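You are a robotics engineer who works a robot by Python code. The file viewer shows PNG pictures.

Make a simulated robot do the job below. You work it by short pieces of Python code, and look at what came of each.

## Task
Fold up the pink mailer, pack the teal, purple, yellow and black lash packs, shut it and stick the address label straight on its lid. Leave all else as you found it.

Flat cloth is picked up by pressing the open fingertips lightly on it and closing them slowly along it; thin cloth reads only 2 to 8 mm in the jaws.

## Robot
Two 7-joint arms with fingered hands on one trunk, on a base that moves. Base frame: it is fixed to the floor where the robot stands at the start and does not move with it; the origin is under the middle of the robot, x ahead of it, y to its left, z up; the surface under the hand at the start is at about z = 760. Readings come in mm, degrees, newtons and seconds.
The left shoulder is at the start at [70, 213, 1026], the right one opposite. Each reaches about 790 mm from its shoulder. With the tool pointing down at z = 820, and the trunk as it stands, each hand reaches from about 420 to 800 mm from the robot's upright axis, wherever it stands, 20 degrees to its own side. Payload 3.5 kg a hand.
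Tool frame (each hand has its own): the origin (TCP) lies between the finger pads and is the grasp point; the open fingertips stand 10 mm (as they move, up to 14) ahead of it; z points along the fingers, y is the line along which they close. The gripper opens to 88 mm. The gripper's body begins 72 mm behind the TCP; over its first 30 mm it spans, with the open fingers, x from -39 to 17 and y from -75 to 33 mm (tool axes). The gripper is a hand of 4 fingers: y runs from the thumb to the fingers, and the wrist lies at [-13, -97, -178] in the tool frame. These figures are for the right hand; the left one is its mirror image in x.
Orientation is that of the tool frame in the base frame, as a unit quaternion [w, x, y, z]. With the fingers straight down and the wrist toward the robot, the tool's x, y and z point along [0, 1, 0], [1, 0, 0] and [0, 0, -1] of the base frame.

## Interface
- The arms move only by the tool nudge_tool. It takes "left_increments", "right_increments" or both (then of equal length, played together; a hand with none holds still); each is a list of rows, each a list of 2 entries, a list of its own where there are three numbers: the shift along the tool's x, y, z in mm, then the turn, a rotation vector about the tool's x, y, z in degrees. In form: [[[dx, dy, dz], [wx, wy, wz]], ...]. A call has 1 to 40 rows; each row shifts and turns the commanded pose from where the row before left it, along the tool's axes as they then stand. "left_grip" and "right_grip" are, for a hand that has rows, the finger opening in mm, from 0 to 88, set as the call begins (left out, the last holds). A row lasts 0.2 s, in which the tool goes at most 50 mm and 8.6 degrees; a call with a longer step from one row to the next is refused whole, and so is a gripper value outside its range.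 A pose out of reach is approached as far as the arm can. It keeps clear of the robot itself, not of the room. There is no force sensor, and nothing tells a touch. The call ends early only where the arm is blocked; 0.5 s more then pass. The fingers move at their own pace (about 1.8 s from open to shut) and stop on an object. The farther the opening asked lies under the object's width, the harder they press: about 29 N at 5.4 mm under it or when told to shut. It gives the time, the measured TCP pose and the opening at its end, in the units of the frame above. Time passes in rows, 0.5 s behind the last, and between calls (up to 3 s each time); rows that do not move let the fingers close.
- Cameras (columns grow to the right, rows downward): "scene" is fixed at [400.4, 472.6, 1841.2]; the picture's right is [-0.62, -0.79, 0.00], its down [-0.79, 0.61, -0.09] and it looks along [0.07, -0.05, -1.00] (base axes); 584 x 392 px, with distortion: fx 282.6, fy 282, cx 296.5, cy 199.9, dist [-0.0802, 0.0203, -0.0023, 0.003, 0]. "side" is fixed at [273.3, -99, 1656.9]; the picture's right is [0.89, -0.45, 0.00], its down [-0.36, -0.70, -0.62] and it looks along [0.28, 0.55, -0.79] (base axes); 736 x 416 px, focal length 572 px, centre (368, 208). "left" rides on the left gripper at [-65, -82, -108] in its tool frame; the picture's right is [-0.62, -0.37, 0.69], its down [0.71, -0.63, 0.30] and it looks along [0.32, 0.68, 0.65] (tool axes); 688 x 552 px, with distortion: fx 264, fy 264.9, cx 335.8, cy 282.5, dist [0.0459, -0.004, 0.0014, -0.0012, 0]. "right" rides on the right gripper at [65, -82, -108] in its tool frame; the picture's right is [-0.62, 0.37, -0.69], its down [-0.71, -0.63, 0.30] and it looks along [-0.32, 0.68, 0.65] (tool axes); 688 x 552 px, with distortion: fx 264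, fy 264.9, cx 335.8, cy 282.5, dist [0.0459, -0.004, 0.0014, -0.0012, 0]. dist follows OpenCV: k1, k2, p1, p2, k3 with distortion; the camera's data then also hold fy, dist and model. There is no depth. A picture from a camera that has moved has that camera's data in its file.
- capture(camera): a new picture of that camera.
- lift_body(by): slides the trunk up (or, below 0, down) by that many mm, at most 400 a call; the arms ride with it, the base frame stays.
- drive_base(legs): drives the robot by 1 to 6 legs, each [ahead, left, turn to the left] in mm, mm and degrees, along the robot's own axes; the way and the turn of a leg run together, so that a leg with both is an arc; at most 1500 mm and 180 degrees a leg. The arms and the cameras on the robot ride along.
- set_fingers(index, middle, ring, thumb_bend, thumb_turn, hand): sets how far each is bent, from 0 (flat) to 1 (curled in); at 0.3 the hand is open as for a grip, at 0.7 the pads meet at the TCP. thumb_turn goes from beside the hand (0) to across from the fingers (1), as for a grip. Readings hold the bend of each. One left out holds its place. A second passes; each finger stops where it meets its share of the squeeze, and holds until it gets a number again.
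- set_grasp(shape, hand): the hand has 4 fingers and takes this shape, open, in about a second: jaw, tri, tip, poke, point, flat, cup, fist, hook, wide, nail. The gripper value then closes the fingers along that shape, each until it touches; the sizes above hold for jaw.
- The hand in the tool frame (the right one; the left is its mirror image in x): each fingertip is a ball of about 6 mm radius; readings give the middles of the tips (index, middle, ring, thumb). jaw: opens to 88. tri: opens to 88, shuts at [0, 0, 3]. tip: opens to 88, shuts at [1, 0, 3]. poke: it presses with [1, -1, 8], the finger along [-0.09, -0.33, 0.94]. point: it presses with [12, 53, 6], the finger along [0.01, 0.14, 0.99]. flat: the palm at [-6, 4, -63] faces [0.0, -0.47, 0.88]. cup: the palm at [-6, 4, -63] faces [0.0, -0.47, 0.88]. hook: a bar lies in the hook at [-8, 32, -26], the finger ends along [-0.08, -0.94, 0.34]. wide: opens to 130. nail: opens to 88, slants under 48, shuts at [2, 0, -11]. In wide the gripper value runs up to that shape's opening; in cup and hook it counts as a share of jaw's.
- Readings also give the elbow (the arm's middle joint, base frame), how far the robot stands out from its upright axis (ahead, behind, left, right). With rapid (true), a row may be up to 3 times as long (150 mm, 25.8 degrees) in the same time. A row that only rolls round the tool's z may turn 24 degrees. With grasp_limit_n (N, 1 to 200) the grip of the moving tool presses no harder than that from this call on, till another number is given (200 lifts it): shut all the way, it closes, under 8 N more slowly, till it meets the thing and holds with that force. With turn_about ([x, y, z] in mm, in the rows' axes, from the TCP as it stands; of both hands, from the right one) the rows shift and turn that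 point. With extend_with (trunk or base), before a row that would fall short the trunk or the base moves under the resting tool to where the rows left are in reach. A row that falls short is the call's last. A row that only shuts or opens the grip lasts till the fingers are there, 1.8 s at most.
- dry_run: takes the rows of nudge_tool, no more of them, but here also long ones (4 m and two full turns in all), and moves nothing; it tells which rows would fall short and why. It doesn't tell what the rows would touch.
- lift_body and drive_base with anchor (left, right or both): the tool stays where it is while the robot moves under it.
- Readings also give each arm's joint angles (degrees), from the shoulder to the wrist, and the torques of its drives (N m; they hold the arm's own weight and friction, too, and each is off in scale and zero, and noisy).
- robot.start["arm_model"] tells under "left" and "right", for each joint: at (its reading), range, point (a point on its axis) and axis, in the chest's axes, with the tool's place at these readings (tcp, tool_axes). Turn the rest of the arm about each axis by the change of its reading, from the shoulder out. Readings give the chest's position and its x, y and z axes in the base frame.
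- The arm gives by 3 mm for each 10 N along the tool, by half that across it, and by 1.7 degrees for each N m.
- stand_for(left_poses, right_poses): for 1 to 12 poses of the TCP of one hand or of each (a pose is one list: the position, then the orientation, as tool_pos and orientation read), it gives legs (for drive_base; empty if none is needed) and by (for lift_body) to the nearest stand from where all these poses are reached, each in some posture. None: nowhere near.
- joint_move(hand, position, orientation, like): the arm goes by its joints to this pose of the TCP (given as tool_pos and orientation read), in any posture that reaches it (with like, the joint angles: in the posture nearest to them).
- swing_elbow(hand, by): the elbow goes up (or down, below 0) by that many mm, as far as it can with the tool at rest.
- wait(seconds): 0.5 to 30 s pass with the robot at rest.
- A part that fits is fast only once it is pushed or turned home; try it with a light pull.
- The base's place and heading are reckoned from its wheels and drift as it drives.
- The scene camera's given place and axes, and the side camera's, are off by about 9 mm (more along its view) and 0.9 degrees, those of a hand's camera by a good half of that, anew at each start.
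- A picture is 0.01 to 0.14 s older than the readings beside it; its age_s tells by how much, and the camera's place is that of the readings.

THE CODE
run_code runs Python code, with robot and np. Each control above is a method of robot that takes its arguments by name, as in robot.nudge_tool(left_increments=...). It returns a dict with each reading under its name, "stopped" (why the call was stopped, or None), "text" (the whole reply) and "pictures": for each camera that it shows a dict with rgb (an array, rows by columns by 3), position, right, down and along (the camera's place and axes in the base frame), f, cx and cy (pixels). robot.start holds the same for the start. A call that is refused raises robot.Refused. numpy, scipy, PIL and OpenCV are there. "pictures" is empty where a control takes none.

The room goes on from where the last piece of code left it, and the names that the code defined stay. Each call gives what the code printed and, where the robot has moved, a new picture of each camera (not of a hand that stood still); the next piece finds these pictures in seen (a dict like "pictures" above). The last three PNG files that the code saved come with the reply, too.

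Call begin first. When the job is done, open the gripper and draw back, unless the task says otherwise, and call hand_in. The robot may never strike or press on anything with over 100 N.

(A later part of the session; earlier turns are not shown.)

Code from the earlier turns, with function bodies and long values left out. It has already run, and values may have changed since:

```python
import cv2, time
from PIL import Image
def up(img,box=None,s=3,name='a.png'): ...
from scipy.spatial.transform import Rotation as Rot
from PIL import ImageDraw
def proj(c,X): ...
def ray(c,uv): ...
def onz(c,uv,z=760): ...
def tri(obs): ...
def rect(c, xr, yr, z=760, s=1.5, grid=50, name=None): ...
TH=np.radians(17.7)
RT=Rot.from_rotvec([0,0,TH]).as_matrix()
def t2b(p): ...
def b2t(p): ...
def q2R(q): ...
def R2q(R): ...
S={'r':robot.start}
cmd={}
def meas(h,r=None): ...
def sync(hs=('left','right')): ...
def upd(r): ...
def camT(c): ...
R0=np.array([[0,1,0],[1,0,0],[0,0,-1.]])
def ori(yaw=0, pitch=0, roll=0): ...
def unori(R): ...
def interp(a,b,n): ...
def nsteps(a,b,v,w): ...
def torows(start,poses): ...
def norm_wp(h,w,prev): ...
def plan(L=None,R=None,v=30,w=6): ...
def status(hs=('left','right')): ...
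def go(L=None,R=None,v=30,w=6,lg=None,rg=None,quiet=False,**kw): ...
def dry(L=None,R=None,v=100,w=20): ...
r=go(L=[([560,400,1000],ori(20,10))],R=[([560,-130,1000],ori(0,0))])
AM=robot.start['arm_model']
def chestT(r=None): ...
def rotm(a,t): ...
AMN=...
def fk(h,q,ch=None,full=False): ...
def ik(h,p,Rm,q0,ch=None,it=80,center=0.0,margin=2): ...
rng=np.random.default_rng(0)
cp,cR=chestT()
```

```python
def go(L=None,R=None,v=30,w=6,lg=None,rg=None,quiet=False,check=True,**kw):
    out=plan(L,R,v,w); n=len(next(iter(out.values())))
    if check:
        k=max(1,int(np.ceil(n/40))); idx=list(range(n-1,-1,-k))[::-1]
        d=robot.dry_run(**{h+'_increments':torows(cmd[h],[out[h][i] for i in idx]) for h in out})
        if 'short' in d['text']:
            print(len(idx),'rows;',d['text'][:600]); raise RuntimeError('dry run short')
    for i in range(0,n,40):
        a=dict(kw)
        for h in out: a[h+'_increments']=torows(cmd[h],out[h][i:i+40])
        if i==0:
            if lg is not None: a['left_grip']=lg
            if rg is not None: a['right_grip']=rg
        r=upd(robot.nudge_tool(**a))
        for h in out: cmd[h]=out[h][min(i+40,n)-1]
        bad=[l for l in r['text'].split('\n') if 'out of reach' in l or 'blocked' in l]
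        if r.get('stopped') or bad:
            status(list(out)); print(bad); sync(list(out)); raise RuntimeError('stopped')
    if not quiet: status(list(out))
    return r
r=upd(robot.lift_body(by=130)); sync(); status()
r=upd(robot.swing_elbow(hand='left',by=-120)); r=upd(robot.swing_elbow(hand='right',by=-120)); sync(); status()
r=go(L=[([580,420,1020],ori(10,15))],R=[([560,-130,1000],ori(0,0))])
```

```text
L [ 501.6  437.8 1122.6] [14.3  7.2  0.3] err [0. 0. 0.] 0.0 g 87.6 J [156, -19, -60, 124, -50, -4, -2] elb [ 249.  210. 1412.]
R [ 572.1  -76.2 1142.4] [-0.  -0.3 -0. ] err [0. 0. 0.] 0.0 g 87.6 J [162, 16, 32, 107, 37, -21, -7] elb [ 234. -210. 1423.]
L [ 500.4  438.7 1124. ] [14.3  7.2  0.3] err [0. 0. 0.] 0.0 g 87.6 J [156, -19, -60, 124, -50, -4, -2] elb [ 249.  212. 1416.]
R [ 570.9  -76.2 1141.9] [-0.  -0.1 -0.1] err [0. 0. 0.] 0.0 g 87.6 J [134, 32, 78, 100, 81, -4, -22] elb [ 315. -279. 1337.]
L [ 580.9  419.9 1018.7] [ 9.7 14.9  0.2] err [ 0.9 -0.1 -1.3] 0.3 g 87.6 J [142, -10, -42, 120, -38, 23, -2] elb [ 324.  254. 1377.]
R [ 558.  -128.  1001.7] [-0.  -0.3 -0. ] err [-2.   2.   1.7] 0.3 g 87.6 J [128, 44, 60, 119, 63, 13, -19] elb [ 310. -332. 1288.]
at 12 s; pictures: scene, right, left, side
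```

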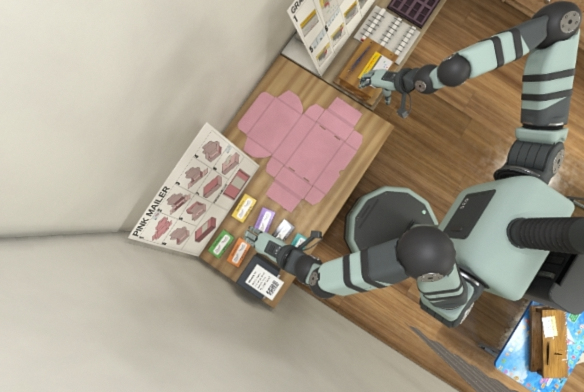

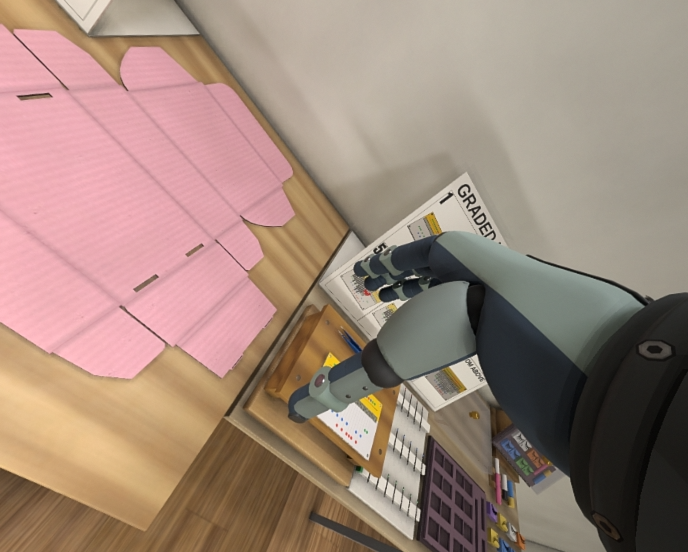

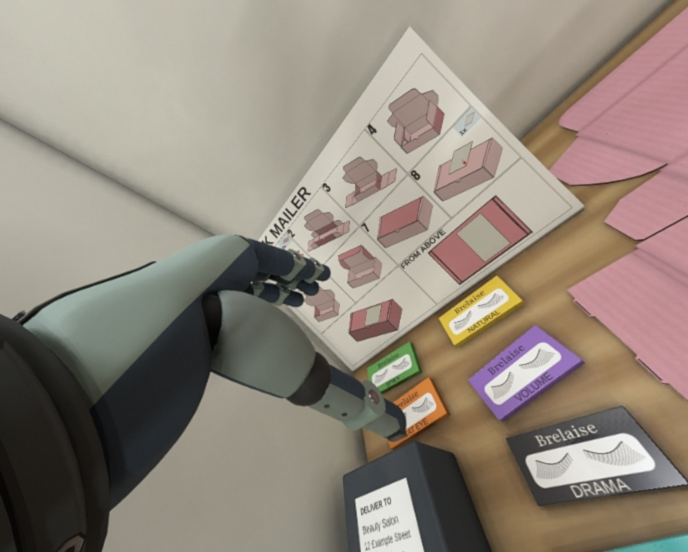

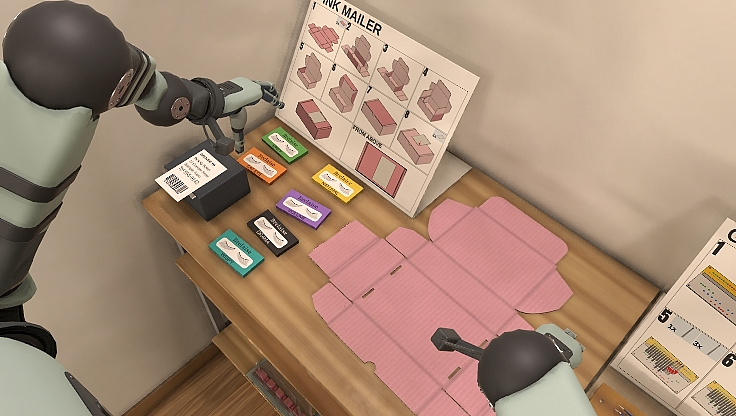

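```python
def C(k): return camT(seen[k])
def warp4(img,pts,size,name):
    H=cv2.getPerspectiveTransform(np.float32(pts),np.float32([[0,0],[size[0],0],[size[0],size[1]],[0,size[1]]]))
    Image.fromarray(cv2.warpPerspective(img,H,size,flags=cv2.INTER_CUBIC)).save(name)
c=C('left')
bl=onz(c,(352,371),760); br=onz(c,(583,207),760); print(bl,br)
tr,res=tri([(c,(410,27)),(C('side'),(480,78))]); print(tr,res)
def rectplane(c,o,ex,ey,w,h,s,name=None):
    a,b=np.meshgrid(np.arange(0,w,1/s),np.arange(0,h,1/s))
    uv=np.nan_to_num(proj(c,o+a[...,None]*ex+b[...,None]*ey),nan=-10).astype(np.float32)
    im=Image.fromarray(cv2.remap(c['rgb'],uv[...,0],uv[...,1],cv2.INTER_CUBIC))
    if name: im.save(name)
    return im
ex=(br-bl)/np.linalg.norm(br-bl); ey=br-tr; ey-=ex*(ey@ex); H=np.linalg.norm(ey); ey/=H
rectplane(c,bl-ey*H-ex*10,ex,ey,450,H+10,3,'a.png')
rectplane(C('side'),bl-ey*H-ex*10+[0,20,0],ex,ey,450,H+20,3,'b.png')
```

```text
[771.75868891 665.58098074 760.        ] [779.56297768 241.43155293 760.        ]
[ 915.30999858  244.49436917 1023.3705496 ] [array([ 1.9, -0.1]), array([-0.3, -1.3])]
at 12 s; pictures: a.png, b.png
```

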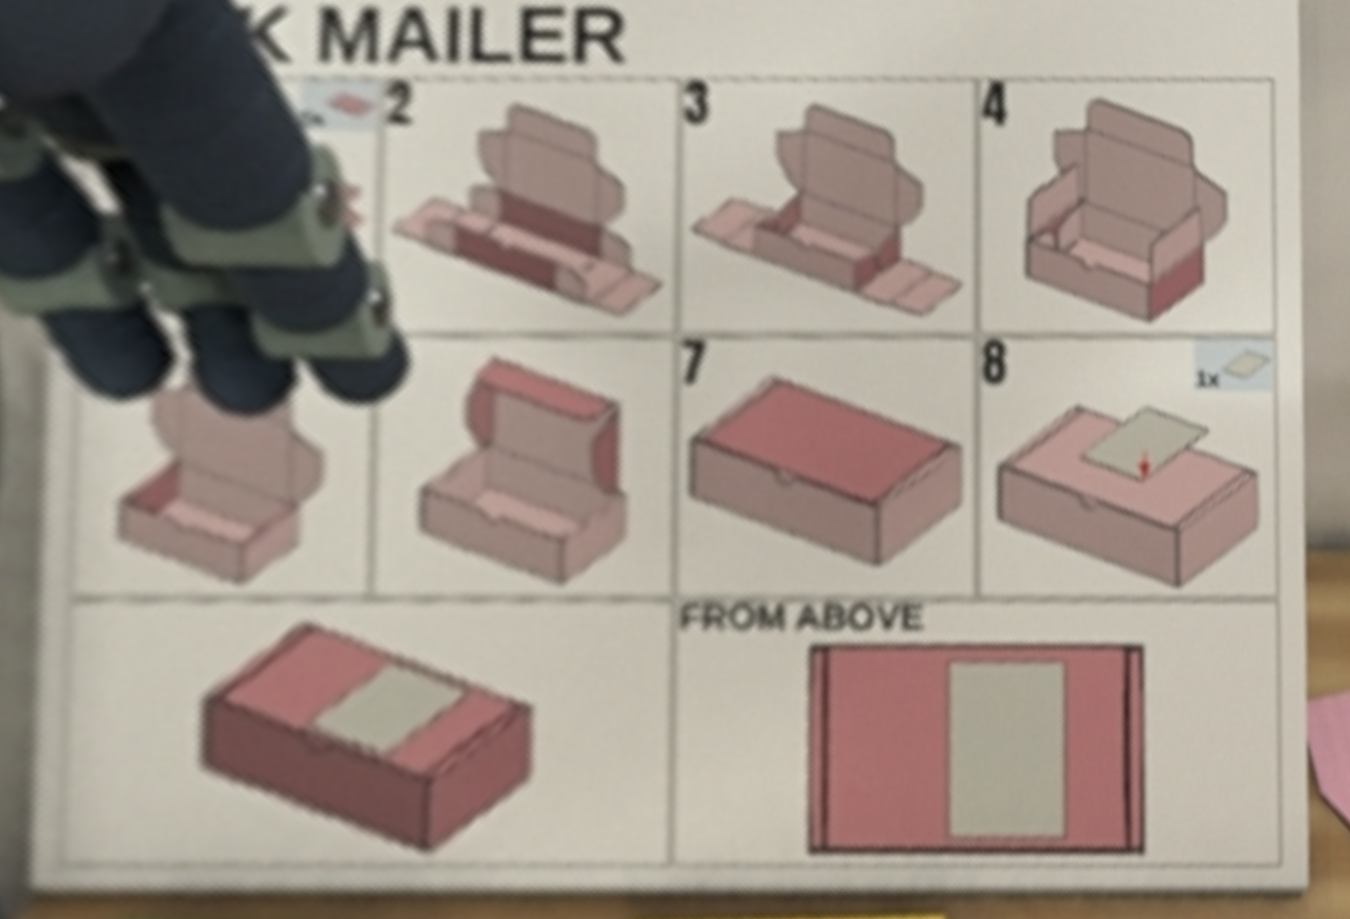

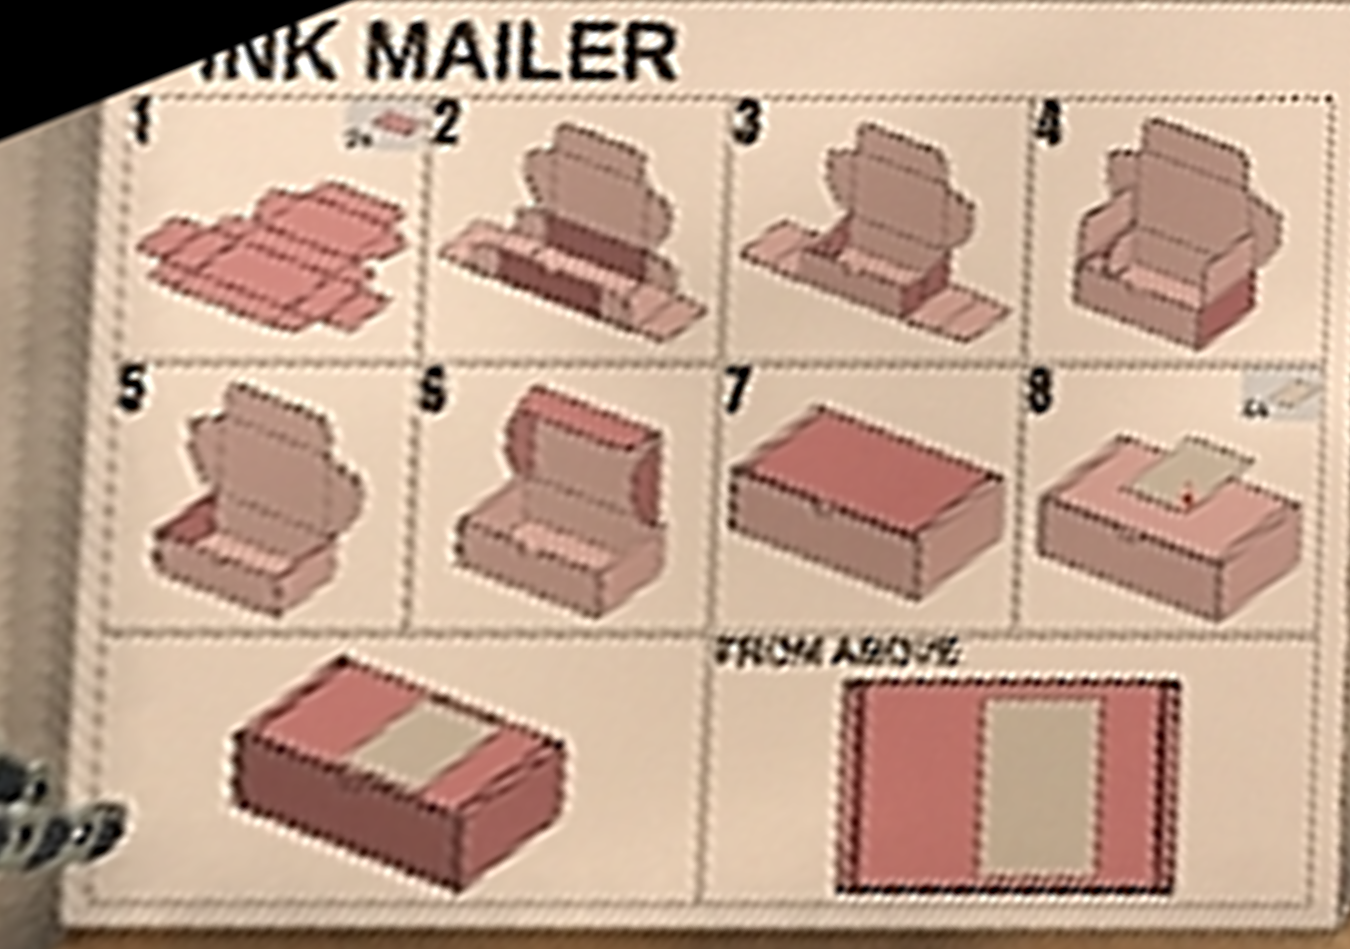

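```python
def jm(h,p,Rm,like=None):
    a=dict(hand=h,position=t2b(p).tolist(),orientation=R2q(RT@Rm))
    if like is not None: a['like']=[float(x) for x in like]
    r=upd(robot.joint_move(**a)); cmd[h]=(np.array(p,float),Rm); status([h]); return r
def jpath(h,q1,n=6):
    q0=np.array(S['r'][h+'_joint angles'])
    for t in np.linspace(0,1,n):
        p,Rm,pts,_=fk(h,q0+(q1-q0)*t,full=True); print(np.round(p),unori(Rm),np.round(pts[3]))
q,e,ea,el=ik('left',np.array([540,300,1000.]),ori(0,0),[125,35,50,115,50,10,-15]); print(np.round(q),e,el); jpath('left',q)
go(L=[([520,400,1040],ori(0,0))])
jpath('left',q)
```

```text
[138.  48.  46. 123.  56.  12. -21.] 0.0006459063877706531 [ 279.25191503  487.97861935 1302.400978  ]
[ 579.  418. 1021.] [ 9.7 15.   0.3] [ 323.  251. 1375.]
[559. 391. 947.] [8.7 5.7 0.2] [ 330.  303. 1370.]
[543. 349. 910.] [ 5.6 -0.5 -0.3] [ 328.  354. 1359.]
[537. 309. 912.] [ 2.  -3.2 -0.9] [ 320.  402. 1344.]
[538. 289. 946.] [-0.3 -2.7 -0.9] [ 303.  447. 1326.]
[ 540.  300. 1000.] [-0.  0. -0.] [ 279.  488. 1302.]
L [ 521.3  399.6 1038.4] [ 0.1 -0.2  0. ] err [ 1.3 -0.4 -1.6] 0.2 g 87.6 J [150, -10, -46, 122, -45, -1, -13] elb [ 285.  252. 1401.]
[ 520.  398. 1041.] [0.1 0.  0.3] [ 288.  247. 1401.]
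[515. 374. 965.] [ 0.1 -6.6 -1.6] [ 303.  301. 1392.]
[511. 335. 924.] [-1.8 -9.9 -2.6] [ 310.  352. 1377.]
[514. 298. 919.] [-3.5 -9.5 -2.8] [ 309.  401. 1356.]
[527. 282. 948.] [-3.4 -5.8 -1.9] [ 299.  446. 1331.]
[ 540.  300. 1000.] [-0.  0.  0.] [ 279.  488. 1302.]
at 14 s; pictures: scene, left, side
```

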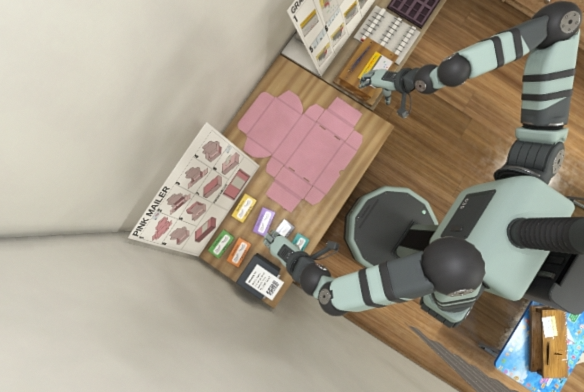

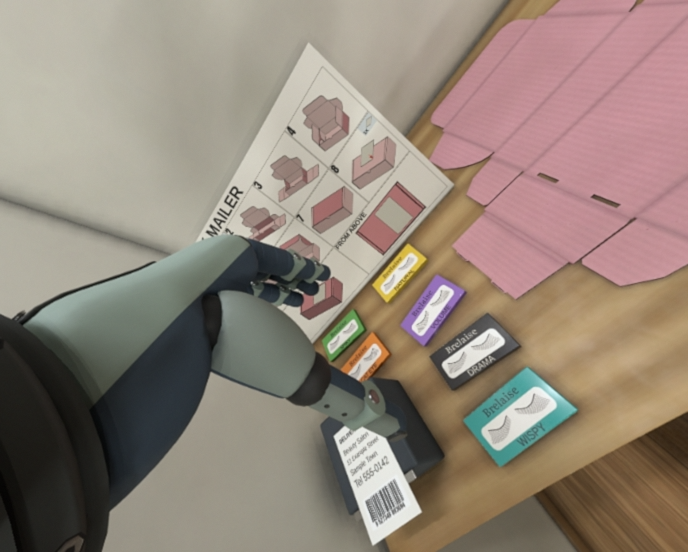

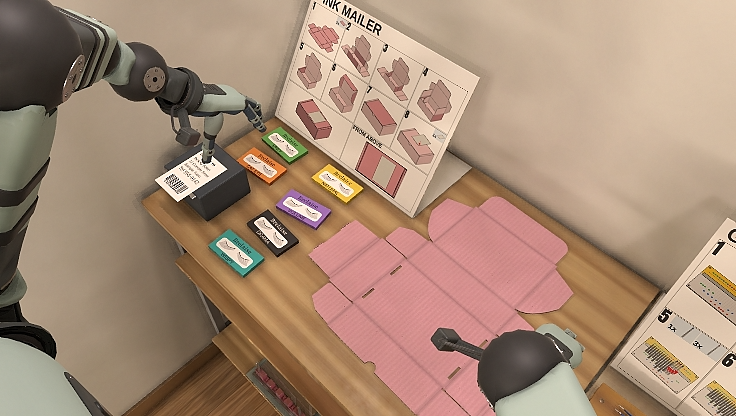

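```python
jm('left',[540,300,1000.],ori(0,0),q)
def cap(k):
    r=robot.capture(camera=k); c=camT(r['pictures'][k])
    if k in('left','right'): c['tool']=meas(k,r) if k+'_tool_pos' in r else meas(k)
    return c
CAL={'left':[],'right':[]}
CAL['left'].append(cap('left')); CAL['right'].append(cap('right'))
go(L=[([560,330,950],ori(-10,0))],R=[([600,20,930],ori(20,-10))]); CAL['right'].append(cap('right')); CAL['left'].append(cap('left'))
go(R=[([620,40,900],ori(60,-10))]); CAL['right'].append(cap('right'))
go(R=[([560,-150,950],ori(50,0))]); CAL['right'].append(cap('right'))
go(L=[([580,150,930],ori(-20,-10))],R=[([560,-200,950],ori(20,0))]); CAL['left'].append(cap('left'))
go(L=[([600,150,900],ori(-60,-10))]); CAL['left'].append(cap('left'))
go(L=[([560,330,950],ori(-50,0))]); CAL['left'].append(cap('left'))
def mosaic(ims,cols,name,s=1):
    ims=[np.array(i) for i in ims]; h=max(i.shape[0] for i in ims); w=max(i.shape[1] for i in ims)
    rows=int(np.ceil(len(ims)/cols)); M=np.zeros((rows*h,cols*w,3),np.uint8)
    for k,i in enumerate(ims): M[k//cols*h:k//cols*h+i.shape[0],k%cols*w:k%cols*w+i.shape[1]]=i[...,:3]
    if s!=1: M=cv2.resize(M,None,fx=s,fy=s,interpolation=cv2.INTER_CUBIC if s>1 else cv2.INTER_AREA)
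    Image.fromarray(M).save(name)
mosaic([rect(c,(430,980),(-220,380),s=1.1) for c in CAL['right']],2,'a.png')
mosaic([rect(c,(430,980),(-220,380),s=1.1) for c in CAL['left']],3,'b.png')
```

```text
L [540.6 299.9 999.3] [-0.3 -0.2  0.1] err [ 0.6 -0.1 -0.7] 0.4 g 87.7 J [141, 46, 43, 124, 54, 11, -20] elb [ 274.  484. 1311.]
L [561.5 330.1 949.7] [-10.   -0.2   0.2] err [ 1.5  0.1 -0.3] 0.2 g 87.7 J [133, 55, 40, 117, 42, 12, -45] elb [ 271.  513. 1266.]
R [600.7  21.5 931.8] [19.9 -9.8 -0.1] err [0.7 1.5 1.8] 0.2 g 87.6 J [113, 17, 62, 91, 52, 1, -34] elb [ 392. -204. 1255.]
R [621.6  41.6 902.2] [60.1 -9.9 -0. ] err [1.6 1.6 2.2] 0.1 g 87.6 J [108, 13, 54, 75, 34, -21, -76] elb [ 404. -185. 1229.]
R [ 557.5 -150.2  950.3] [50.5  0.1  0.1] err [-2.5 -0.2  0.3] 0.5 g 87.6 J [124, 56, 48, 107, 35, -14, -85] elb [ 282. -379. 1239.]
L [579.9 147.7 932.5] [-20.  -10.1   0.1] err [-0.1 -2.3  2.5] 0.1 g 87.7 J [120, 20, 52, 100, 45, 0, -30] elb [ 379.  359. 1286.]
R [ 560.2 -199.9  952.1] [20.   0.2 -0.2] err [0.2 0.1 2.1] 0.3 g 87.6 J [127, 62, 48, 114, 44, 6, -62] elb [ 259. -397. 1233.]
L [600.8 149.2 899.1] [-60.1  -9.9   0.1] err [ 0.8 -0.8 -0.9] 0.2 g 87.7 J [115, 20, 44, 87, 25, -19, -73] elb [ 388.  363. 1255.]
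L [560.7 329.1 950.6] [-50.2  -0.    0.2] err [ 0.7 -0.9  0.6] 0.3 g 87.7 J [133, 56, 34, 104, 28, -20, -87] elb [ 267.  517. 1259.]
at 31 s; pictures: scene, right, left, side, a.png, b.png
```

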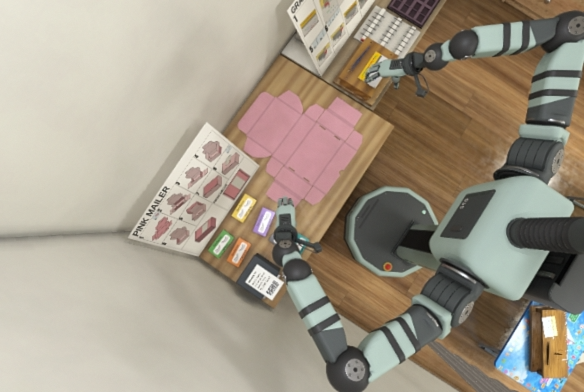

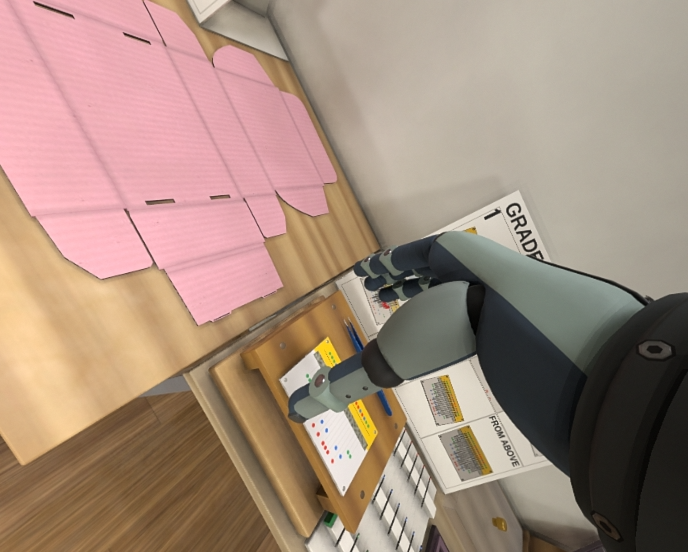

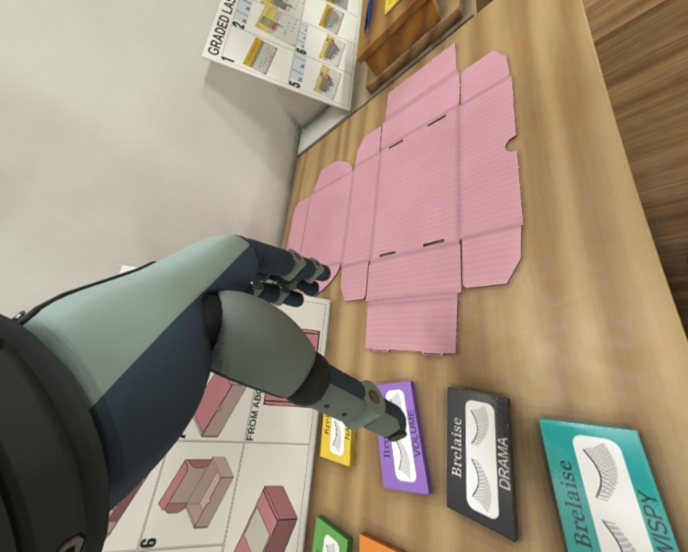

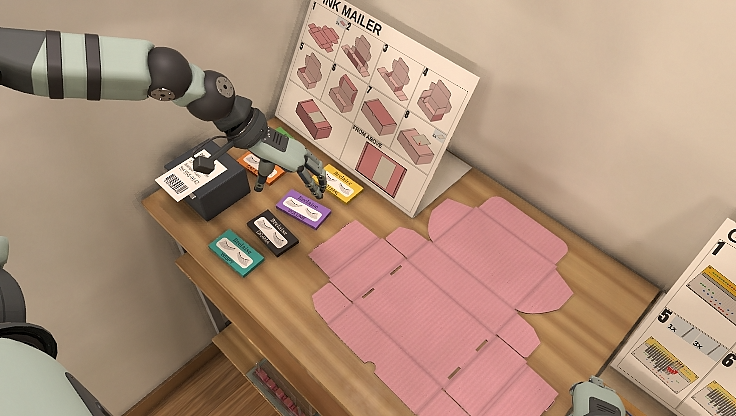

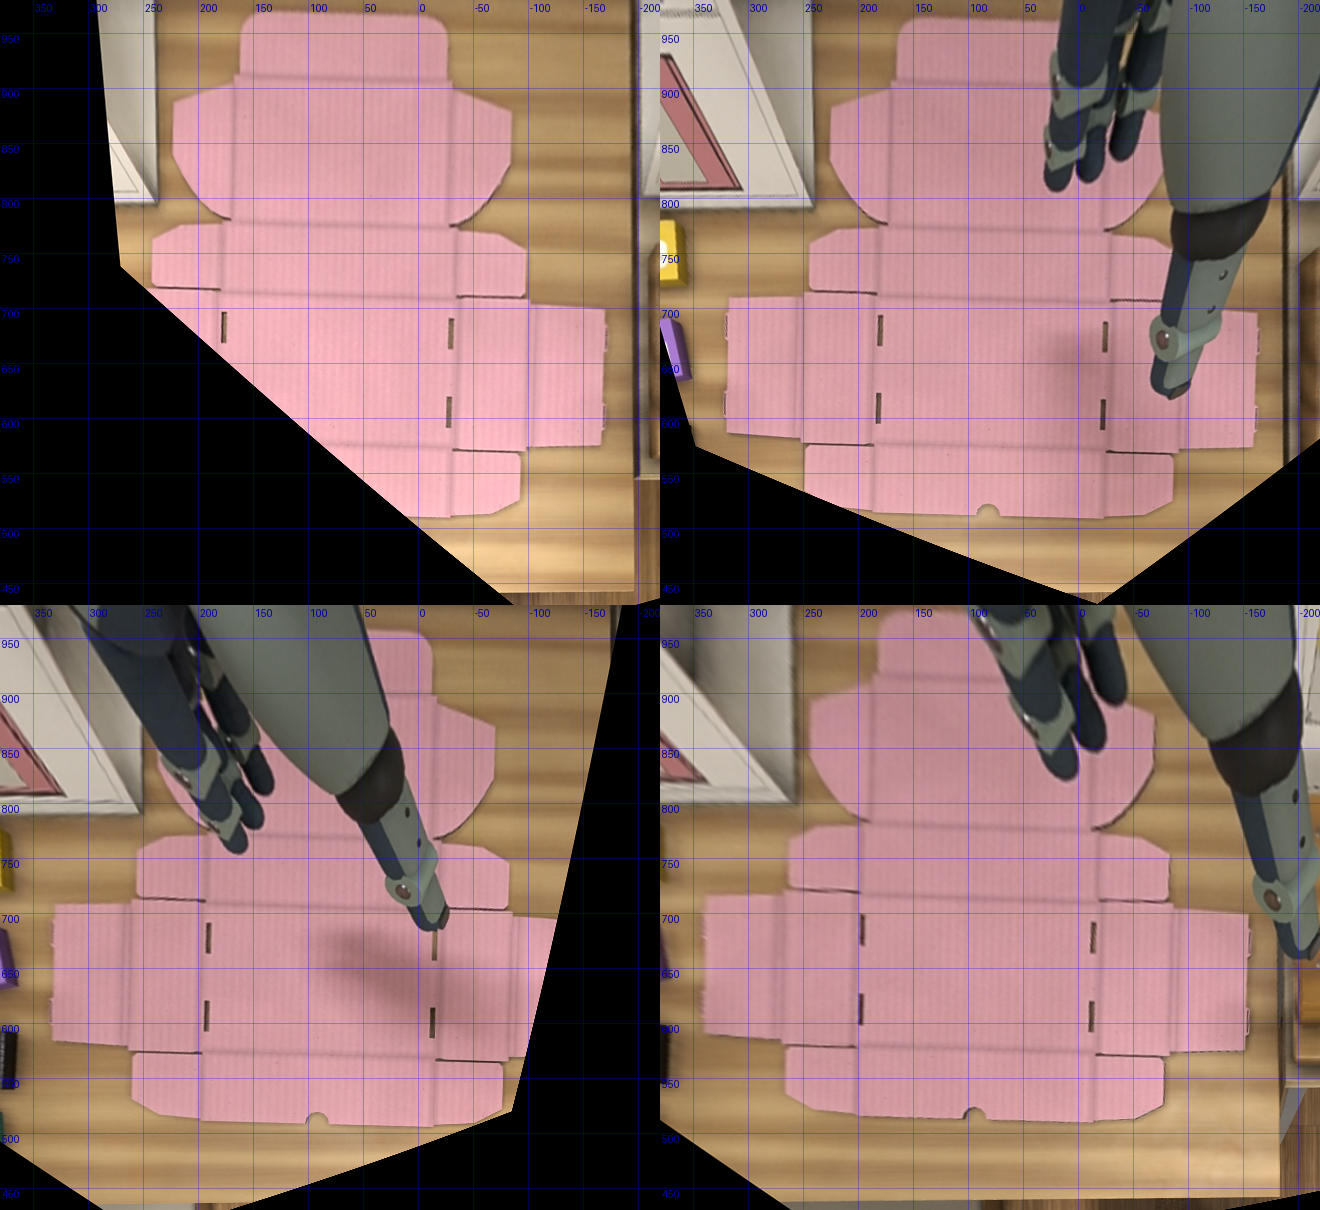

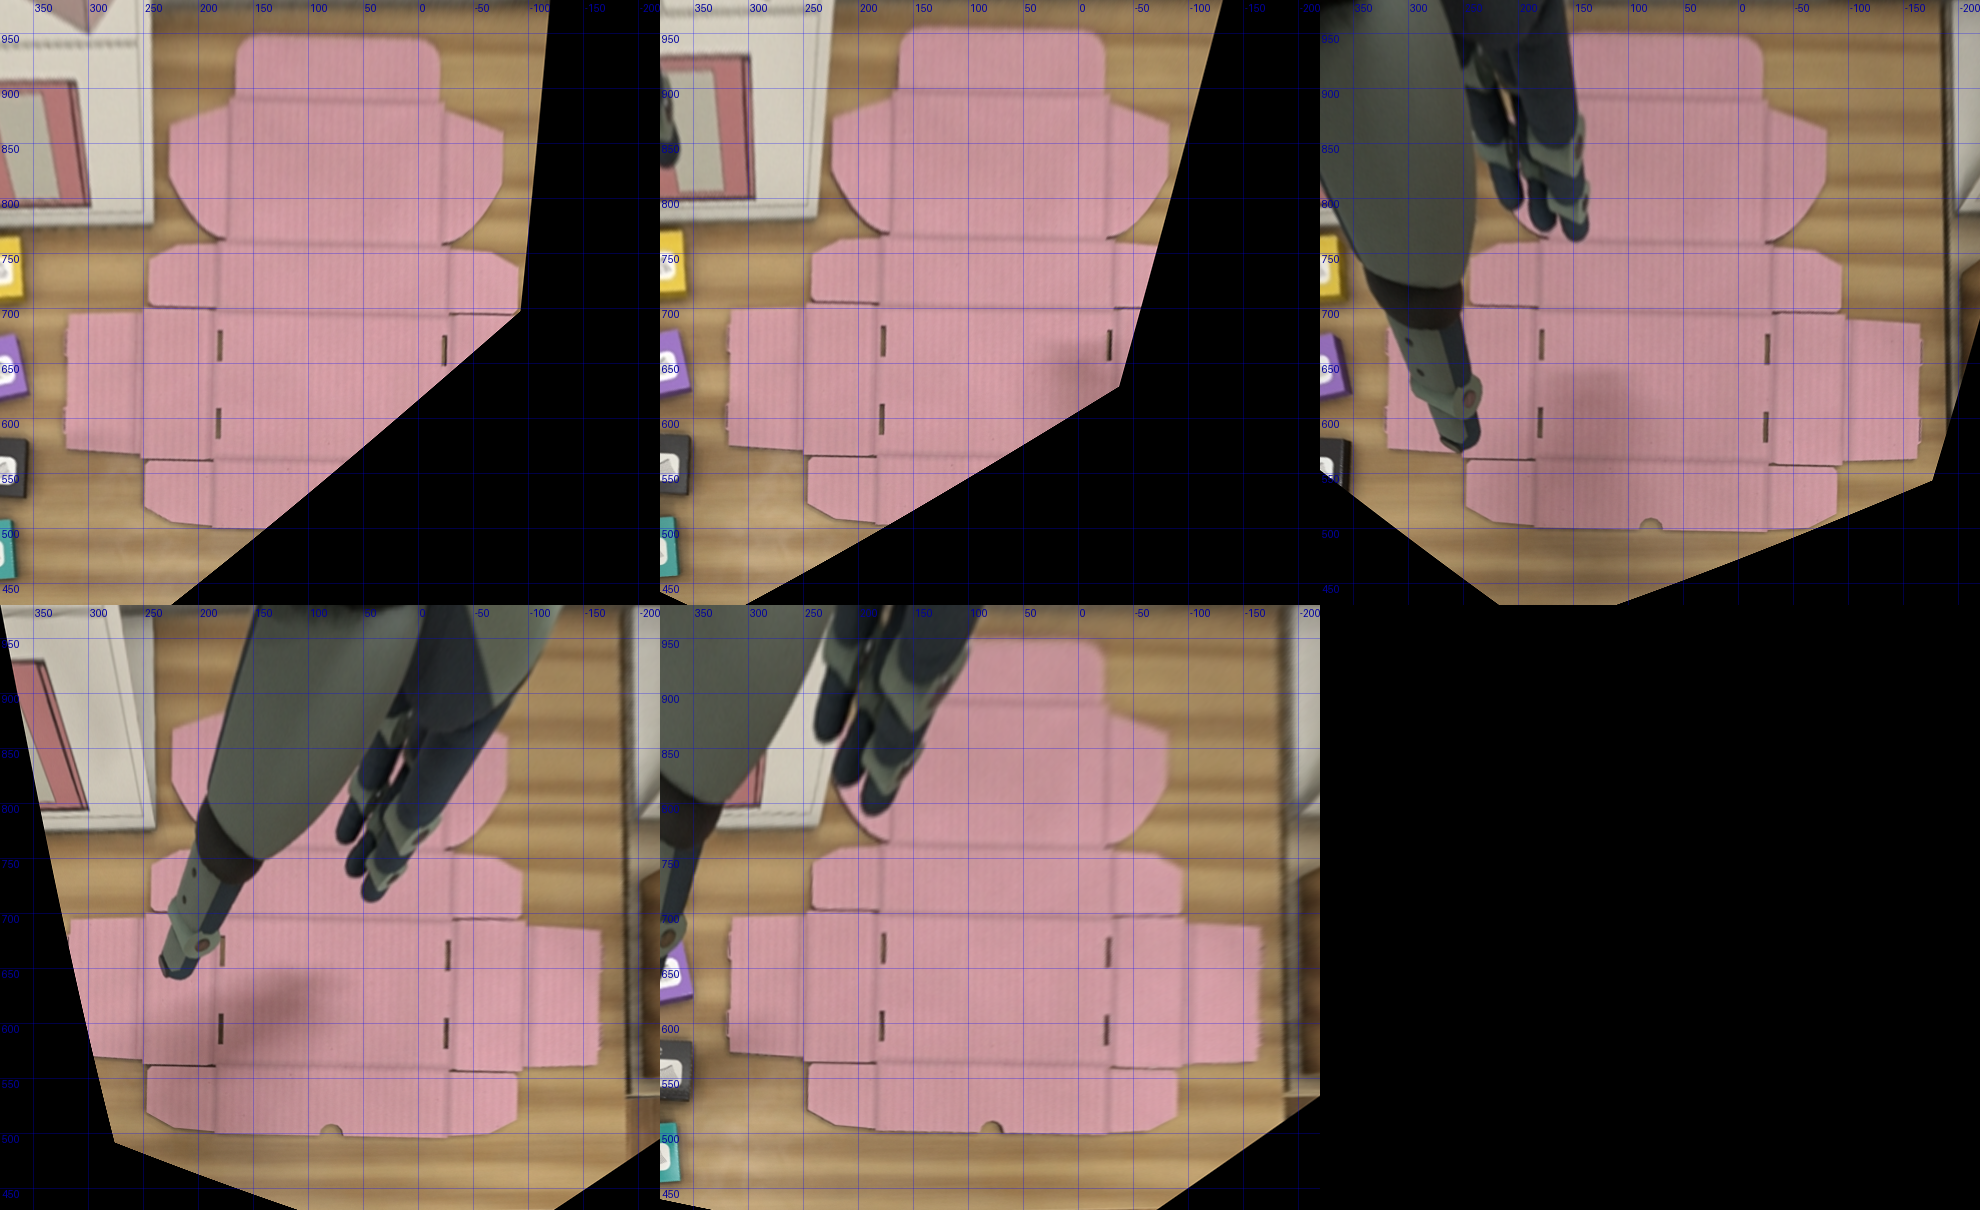

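```python
from scipy.optimize import least_squares
CORR={k:np.zeros(6) for k in('left','right','side','scene')}
def fix(c,x):
    c=dict(c); B=np.array([c['right'],c['down'],c['along']]).T
    c['position']=c['position']+B@x[:3]; B=B@Rot.from_rotvec(np.radians(x[3:6])).as_matrix()
    c['right'],c['down'],c['along']=B.T; return c
def patch(c,u,v,z,half,s=2):
    im=np.array(rect(c,(u-half,u+half),(v-half,v+half),z,s,0)).astype(np.float32)
    return im
def feat(im):
    g=np.log(im[...,2]+20); g=cv2.GaussianBlur(g,(0,0),1.5); return g
F0=[(668,176.4),(597,178),(663.6,-28),(593.6,-26),(506,78),(566,247),(574,320),(698,316),(704,243),(688,-164),(566,-162),(558,-90),(696,-95),(760,-33),(867,-79),(884,-28),(520,245),(515,-88),(742,-93),(750,240),(765,178)]
CAL['side']=[cap('side')]; CAL['scene']=[cap('scene')]
def collect(F,zb,ref,win):
    obs=[]
    for k in CAL:
        for j,c0 in enumerate(CAL[k]):
            c=fix(c0,CORR[k])
            for i,(u,v) in enumerate(F):
                T=feat(patch(ref,u,v,zb,20)); im=patch(c,u,v,zb,20+win)
                if (im.sum(-1)==0).mean()>0.02: continue
                m=cv2.matchTemplate(feat(im),T,cv2.TM_CCOEFF_NORMED); _,mx,_,loc=cv2.minMaxLoc(m)
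                if mx<0.8 or min(loc)==0 or max(loc)>=m.shape[0]-1: continue
                x,y=loc; dx=(m[y,x-1]-m[y,x+1])/(2*(m[y,x-1]-2*m[y,x]+m[y,x+1])); dy=(m[y-1,x]-m[y+1,x])/(2*(m[y-1,x]-2*m[y,x]+m[y+1,x]))
                X=np.array([u+win-(y+dy)/2,v+win-(x+dx)/2,zb]); obs.append((k,j,i,proj(c,X)))
    return obs
keys=['left','right','side','scene']
def ba(obs,F,zb):
    def res(x):
        cs={k:[fix(c,x[6*n:6*n+6]) for c in CAL[k]] for n,k in enumerate(keys)}
        Pn=np.c_[x[25:].reshape(-1,2),np.full(len(F),x[24])]
        r=[(proj(cs[k][j],Pn[i])-uv)/0.7 for k,j,i,uv in obs]
        pr=[x[:3]/4,x[3:6]/.5,x[6:9]/4,x[9:12]/.5,x[12:15]/9,x[15:18]/.9,x[18:21]/9,x[21:24]/.9,(x[25:]-np.ravel(F))/100]
        return np.concatenate(r+pr)
    x0=np.r_[np.concatenate([CORR[k] for k in keys]),zb,np.ravel(F)]
    s=least_squares(res,x0,loss='soft_l1'); return s
ref=CAL['left'][4]; zb=760
obs=collect(F0,zb,ref,24); s=ba(obs,F0,zb)
for n,k in enumerate(keys): CORR[k]=s.x[6*n:6*n+6]; print(k,np.round(CORR[k],2),sum(o[0]==k for o in obs))
zb=s.x[24]; F1=s.x[25:].reshape(-1,2); print(zb,np.median(np.abs(s.fun[:2*len(obs)]))*.7)
obs=collect(F1,zb,fix(ref,CORR['left']),8); s=ba(obs,F1,zb)
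for n,k in enumerate(keys): CORR[k]=s.x[6*n:6*n+6]; print(k,np.round(CORR[k],2),sum(o[0]==k for o in obs))
zb=s.x[24]; F1=s.x[25:].reshape(-1,2); print(zb,np.median(np.abs(s.fun[:2*len(obs)]))*.7); print(np.round(F1[:5],1))
cov=np.linalg.inv(s.jac.T@s.jac); print(np.round(np.sqrt(np.diag(cov))[:27],2))
rect(fix(CAL['right'][3],CORR['right']),(430,980),(-220,380),zb,2.4,name='a.png')
```

```text
left [-2.25  4.1  -1.78  0.58  0.26  0.12] 71
right [ -4.49   2.49 -10.87  -0.39  -0.71  -0.17] 53
side [ 0.4  -3.03 -5.24  0.1   0.44  0.16] 17
scene [-1.85  2.24  5.76 -0.43 -0.46 -0.02] 21
765.0098640333321 0.23292898771120465
left [-1.95  3.89 -2.39  0.57  0.17  0.12] 75
right [ -4.38   2.53 -11.08  -0.35  -0.67  -0.22] 62
side [ 0.34 -3.94 -6.09  0.06  0.43  0.14] 18
scene [-2.21  1.99  3.47 -0.47 -0.45 -0.  ] 20
765.5720138396972 0.26306420890827553
[[663.6 178.4]
 [593.  180.4]
 [657.9 -25.4]
 [589.  -23.2]
 [502.7  81.7]]
[0.95 0.66 1.11 0.08 0.11 0.07 0.94 0.68 1.14 0.08 0.12 0.07 5.61 5.95
 2.44 0.32 0.3  0.15 8.   7.72 4.66 0.41 0.41 0.2  1.28 0.54 0.51]
at 31 s; pictures: a.png
```

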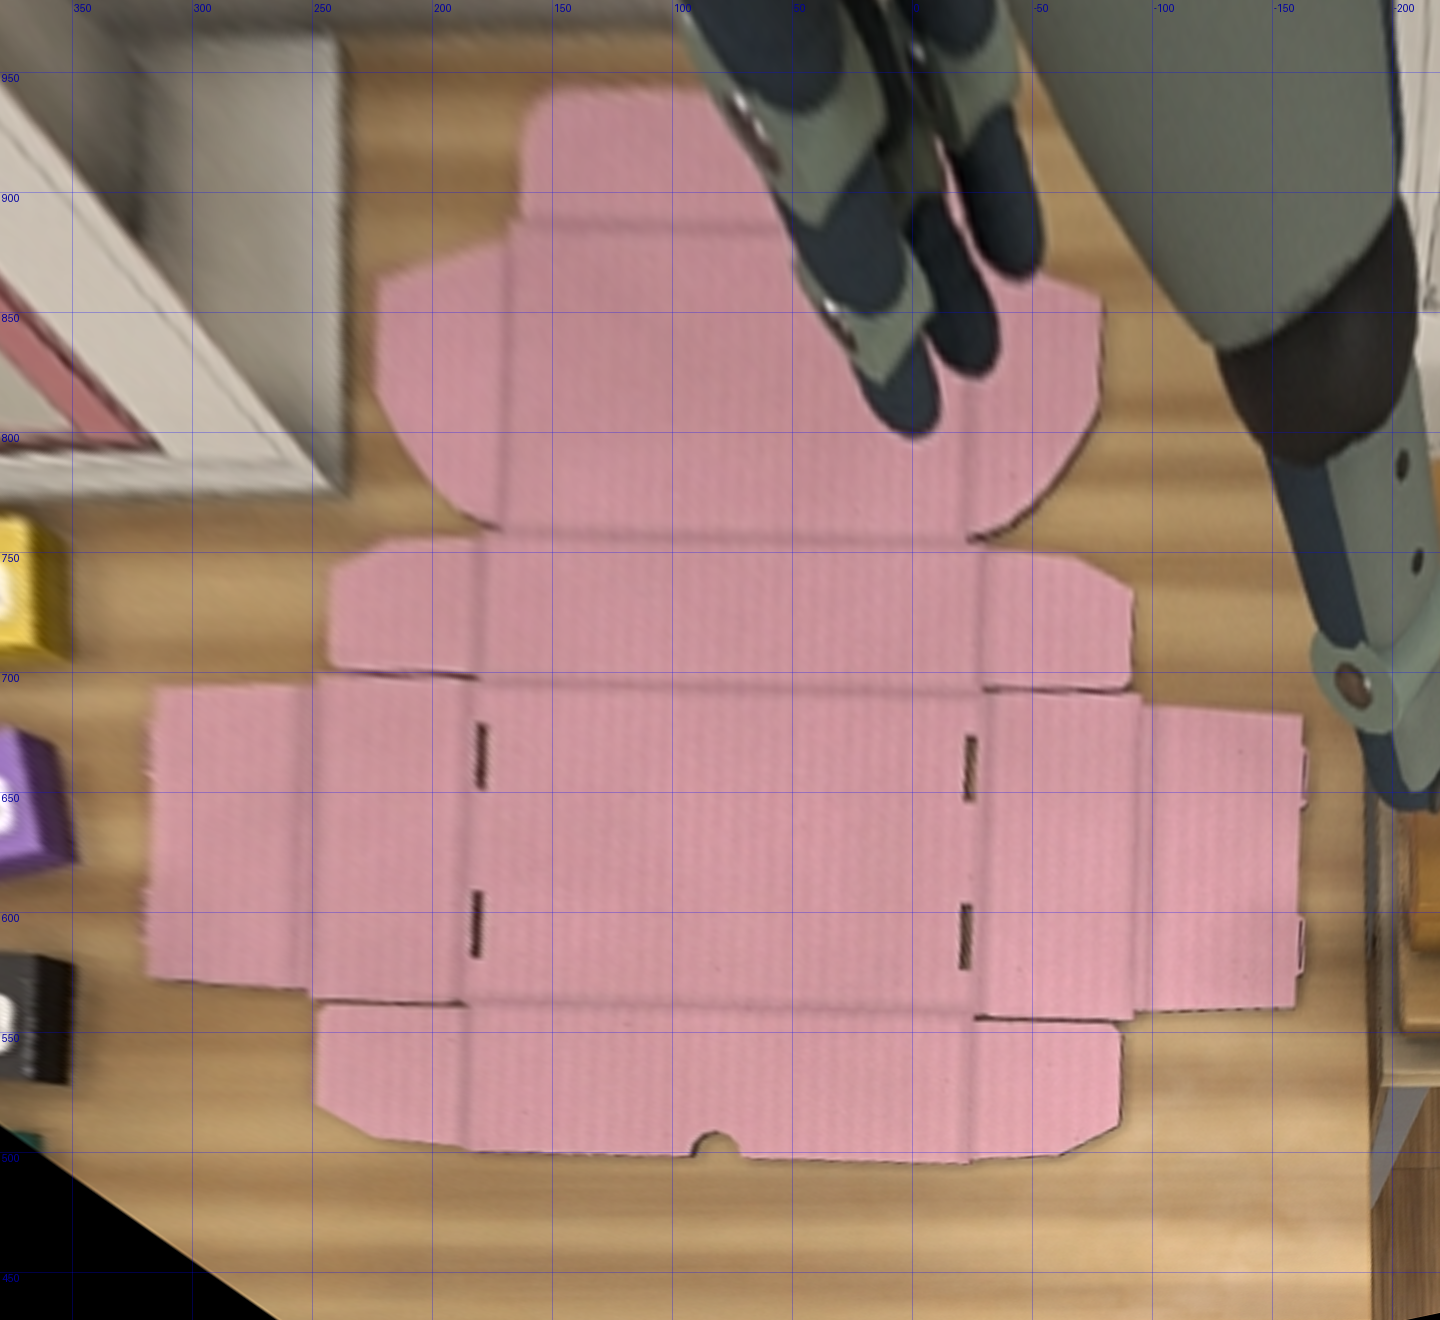

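```python
def C(k): return fix(camT(seen[k]),CORR[k])
def cap(k):
    r=robot.capture(camera=k); return fix(camT(r['pictures'][k]),CORR[k])
def tips(h,r=None):
    r=r or S['r']; p,Rm=meas(h,r); return p+np.array(r[h+'_fingertips'])@Rm.T
def shape(h,s):
    r=upd(robot.set_grasp(shape=s,hand=h)); return r
def fingers(h,**k):
    r=upd(robot.set_fingers(hand=h,**k)); return r
def grip(h,g,n=1,**kw):
    r=upd(robot.nudge_tool(**{h+'_increments':[[[0,0,0],[0,0,0]]]*n,h+'_grip':g},**kw)); return r
def fstat(h): r=S['r']; print(h,r[h+'_shape'],r[h+'_grip_width'],r[h+'_bend'],r[h+'_fingertips'])
go(L=[([620,170,850],ori(0,0))],R=[([560,-30,850],ori(55,20))])
def sideview(c,h,s=3.5,x0=0,yr=(-110,110),zr=(-150,30)):
    p,Rm=meas(h)
    im=rectplane(c,p+Rm@[x0,yr[0],zr[0]],Rm[:,1],Rm[:,2],yr[1]-yr[0],zr[1]-zr[0],s); d=ImageDraw.Draw(im,'RGBA')
    for y in range(yr[0]+10,yr[1],20): d.line([((y-yr[0])*s,0),((y-yr[0])*s,im.size[1])],fill=(0,0,255,60)); d.text(((y-yr[0])*s+2,2),str(y),fill=(255,255,0,255))
    for z in range(zr[0]+10,zr[1],20): d.line([(0,(z-zr[0])*s),(im.size[0],(z-zr[0])*s)],fill=(0,0,255,60)); d.text((2,(z-zr[0])*s),str(z),fill=(255,255,0,255))
    for t in S['r'][h+'_fingertips']:
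        y,z=(t[1]-yr[0])*s,(t[2]-zr[0])*s; d.ellipse([y-2,z-2,y+2,z+2],fill=(255,0,0,255))
    return im
ims=[]
fstat('left'); ims.append(sideview(cap('right'),'left',3))
grip('left',0); fstat('left'); ims.append(sideview(cap('right'),'left',3))
shape('left','nail'); fstat('left'); grip('left',40); fstat('left'); ims.append(sideview(cap('right'),'left',3))
grip('left',10); fstat('left'); ims.append(sideview(cap('right'),'left',3))
shape('left','poke'); fstat('left'); ims.append(sideview(cap('right'),'left',3))
shape('left','point'); fstat('left'); ims.append(sideview(cap('right'),'left',3))
mosaic(ims,3,'a.png')
```

```text
L [620.4 169.9 851.8] [-0.3 -0.2  0. ] err [ 0.4 -0.1  1.8] 0.3 g 87.7 J [108, 17, 50, 95, 45, 22, -14] elb [ 405.  350. 1218.]
R [561.3 -26.8 851.1] [55.  20.1  0.3] err [1.3 3.2 1.1] 0.3 g 87.6 J [98, 48, 48, 108, -4, 3, -94] elb [ 336. -354. 1159.]
left jaw 87.7 [0.3, 0.3, 0.3, 0.3, 0.97] [[-5.7, 49.7, 2.7], [9.1, 50.1, 2.9], [23.5, 50.3, 0.2], [0.4, -50.6, 0.8]]
left jaw 0.0 [0.7, 0.72, 0.71, 0.7, 1.0] [[-4.3, 2.8, 2.5], [9.1, 1.2, 2.8], [23.5, 2.0, 0.4], [1.3, -3.3, 2.2]]
left nail 81.0 [0.32, 0.93, 0.94, 0.33, 0.98] [[-0.8, 46.6, 2.9], [7.4, -4.4, -39.2], [20.8, -6.6, -45.5], [-0.7, -42.9, 2.9]]
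left nail 40.1 [0.6, 0.93, 0.95, 0.39, 1.0] [[-1.8, 25.7, -11.0], [7.9, -2.7, -40.5], [20.8, -5.8, -46.7], [0.1, -26.3, -11.0]]
left nail 9.9 [0.73, 0.93, 0.95, 0.5, 1.0] [[-2.6, 11.5, -10.3], [7.9, -2.7, -40.5], [20.8, -5.8, -46.7], [-2.3, -11.6, -12.7]]
left poke 0.1 [0.7, 0.9, 0.93, 1.0, 0.94] [[-1.2, 3.6, 2.1], [7.7, -2.8, -35.2], [21.9, -6.4, -43.6], [-9.2, 1.1, -31.8]]
left point 0.1 [0.26, 0.97, 0.96, 0.99, 0.58] [[-11.4, 56.3, -1.2], [7.8, -5.3, -44.3], [21.1, -8.6, -47.3], [-14.5, 28.0, -22.9]]
at 45 s; pictures: scene, right, left, side, a.png
```

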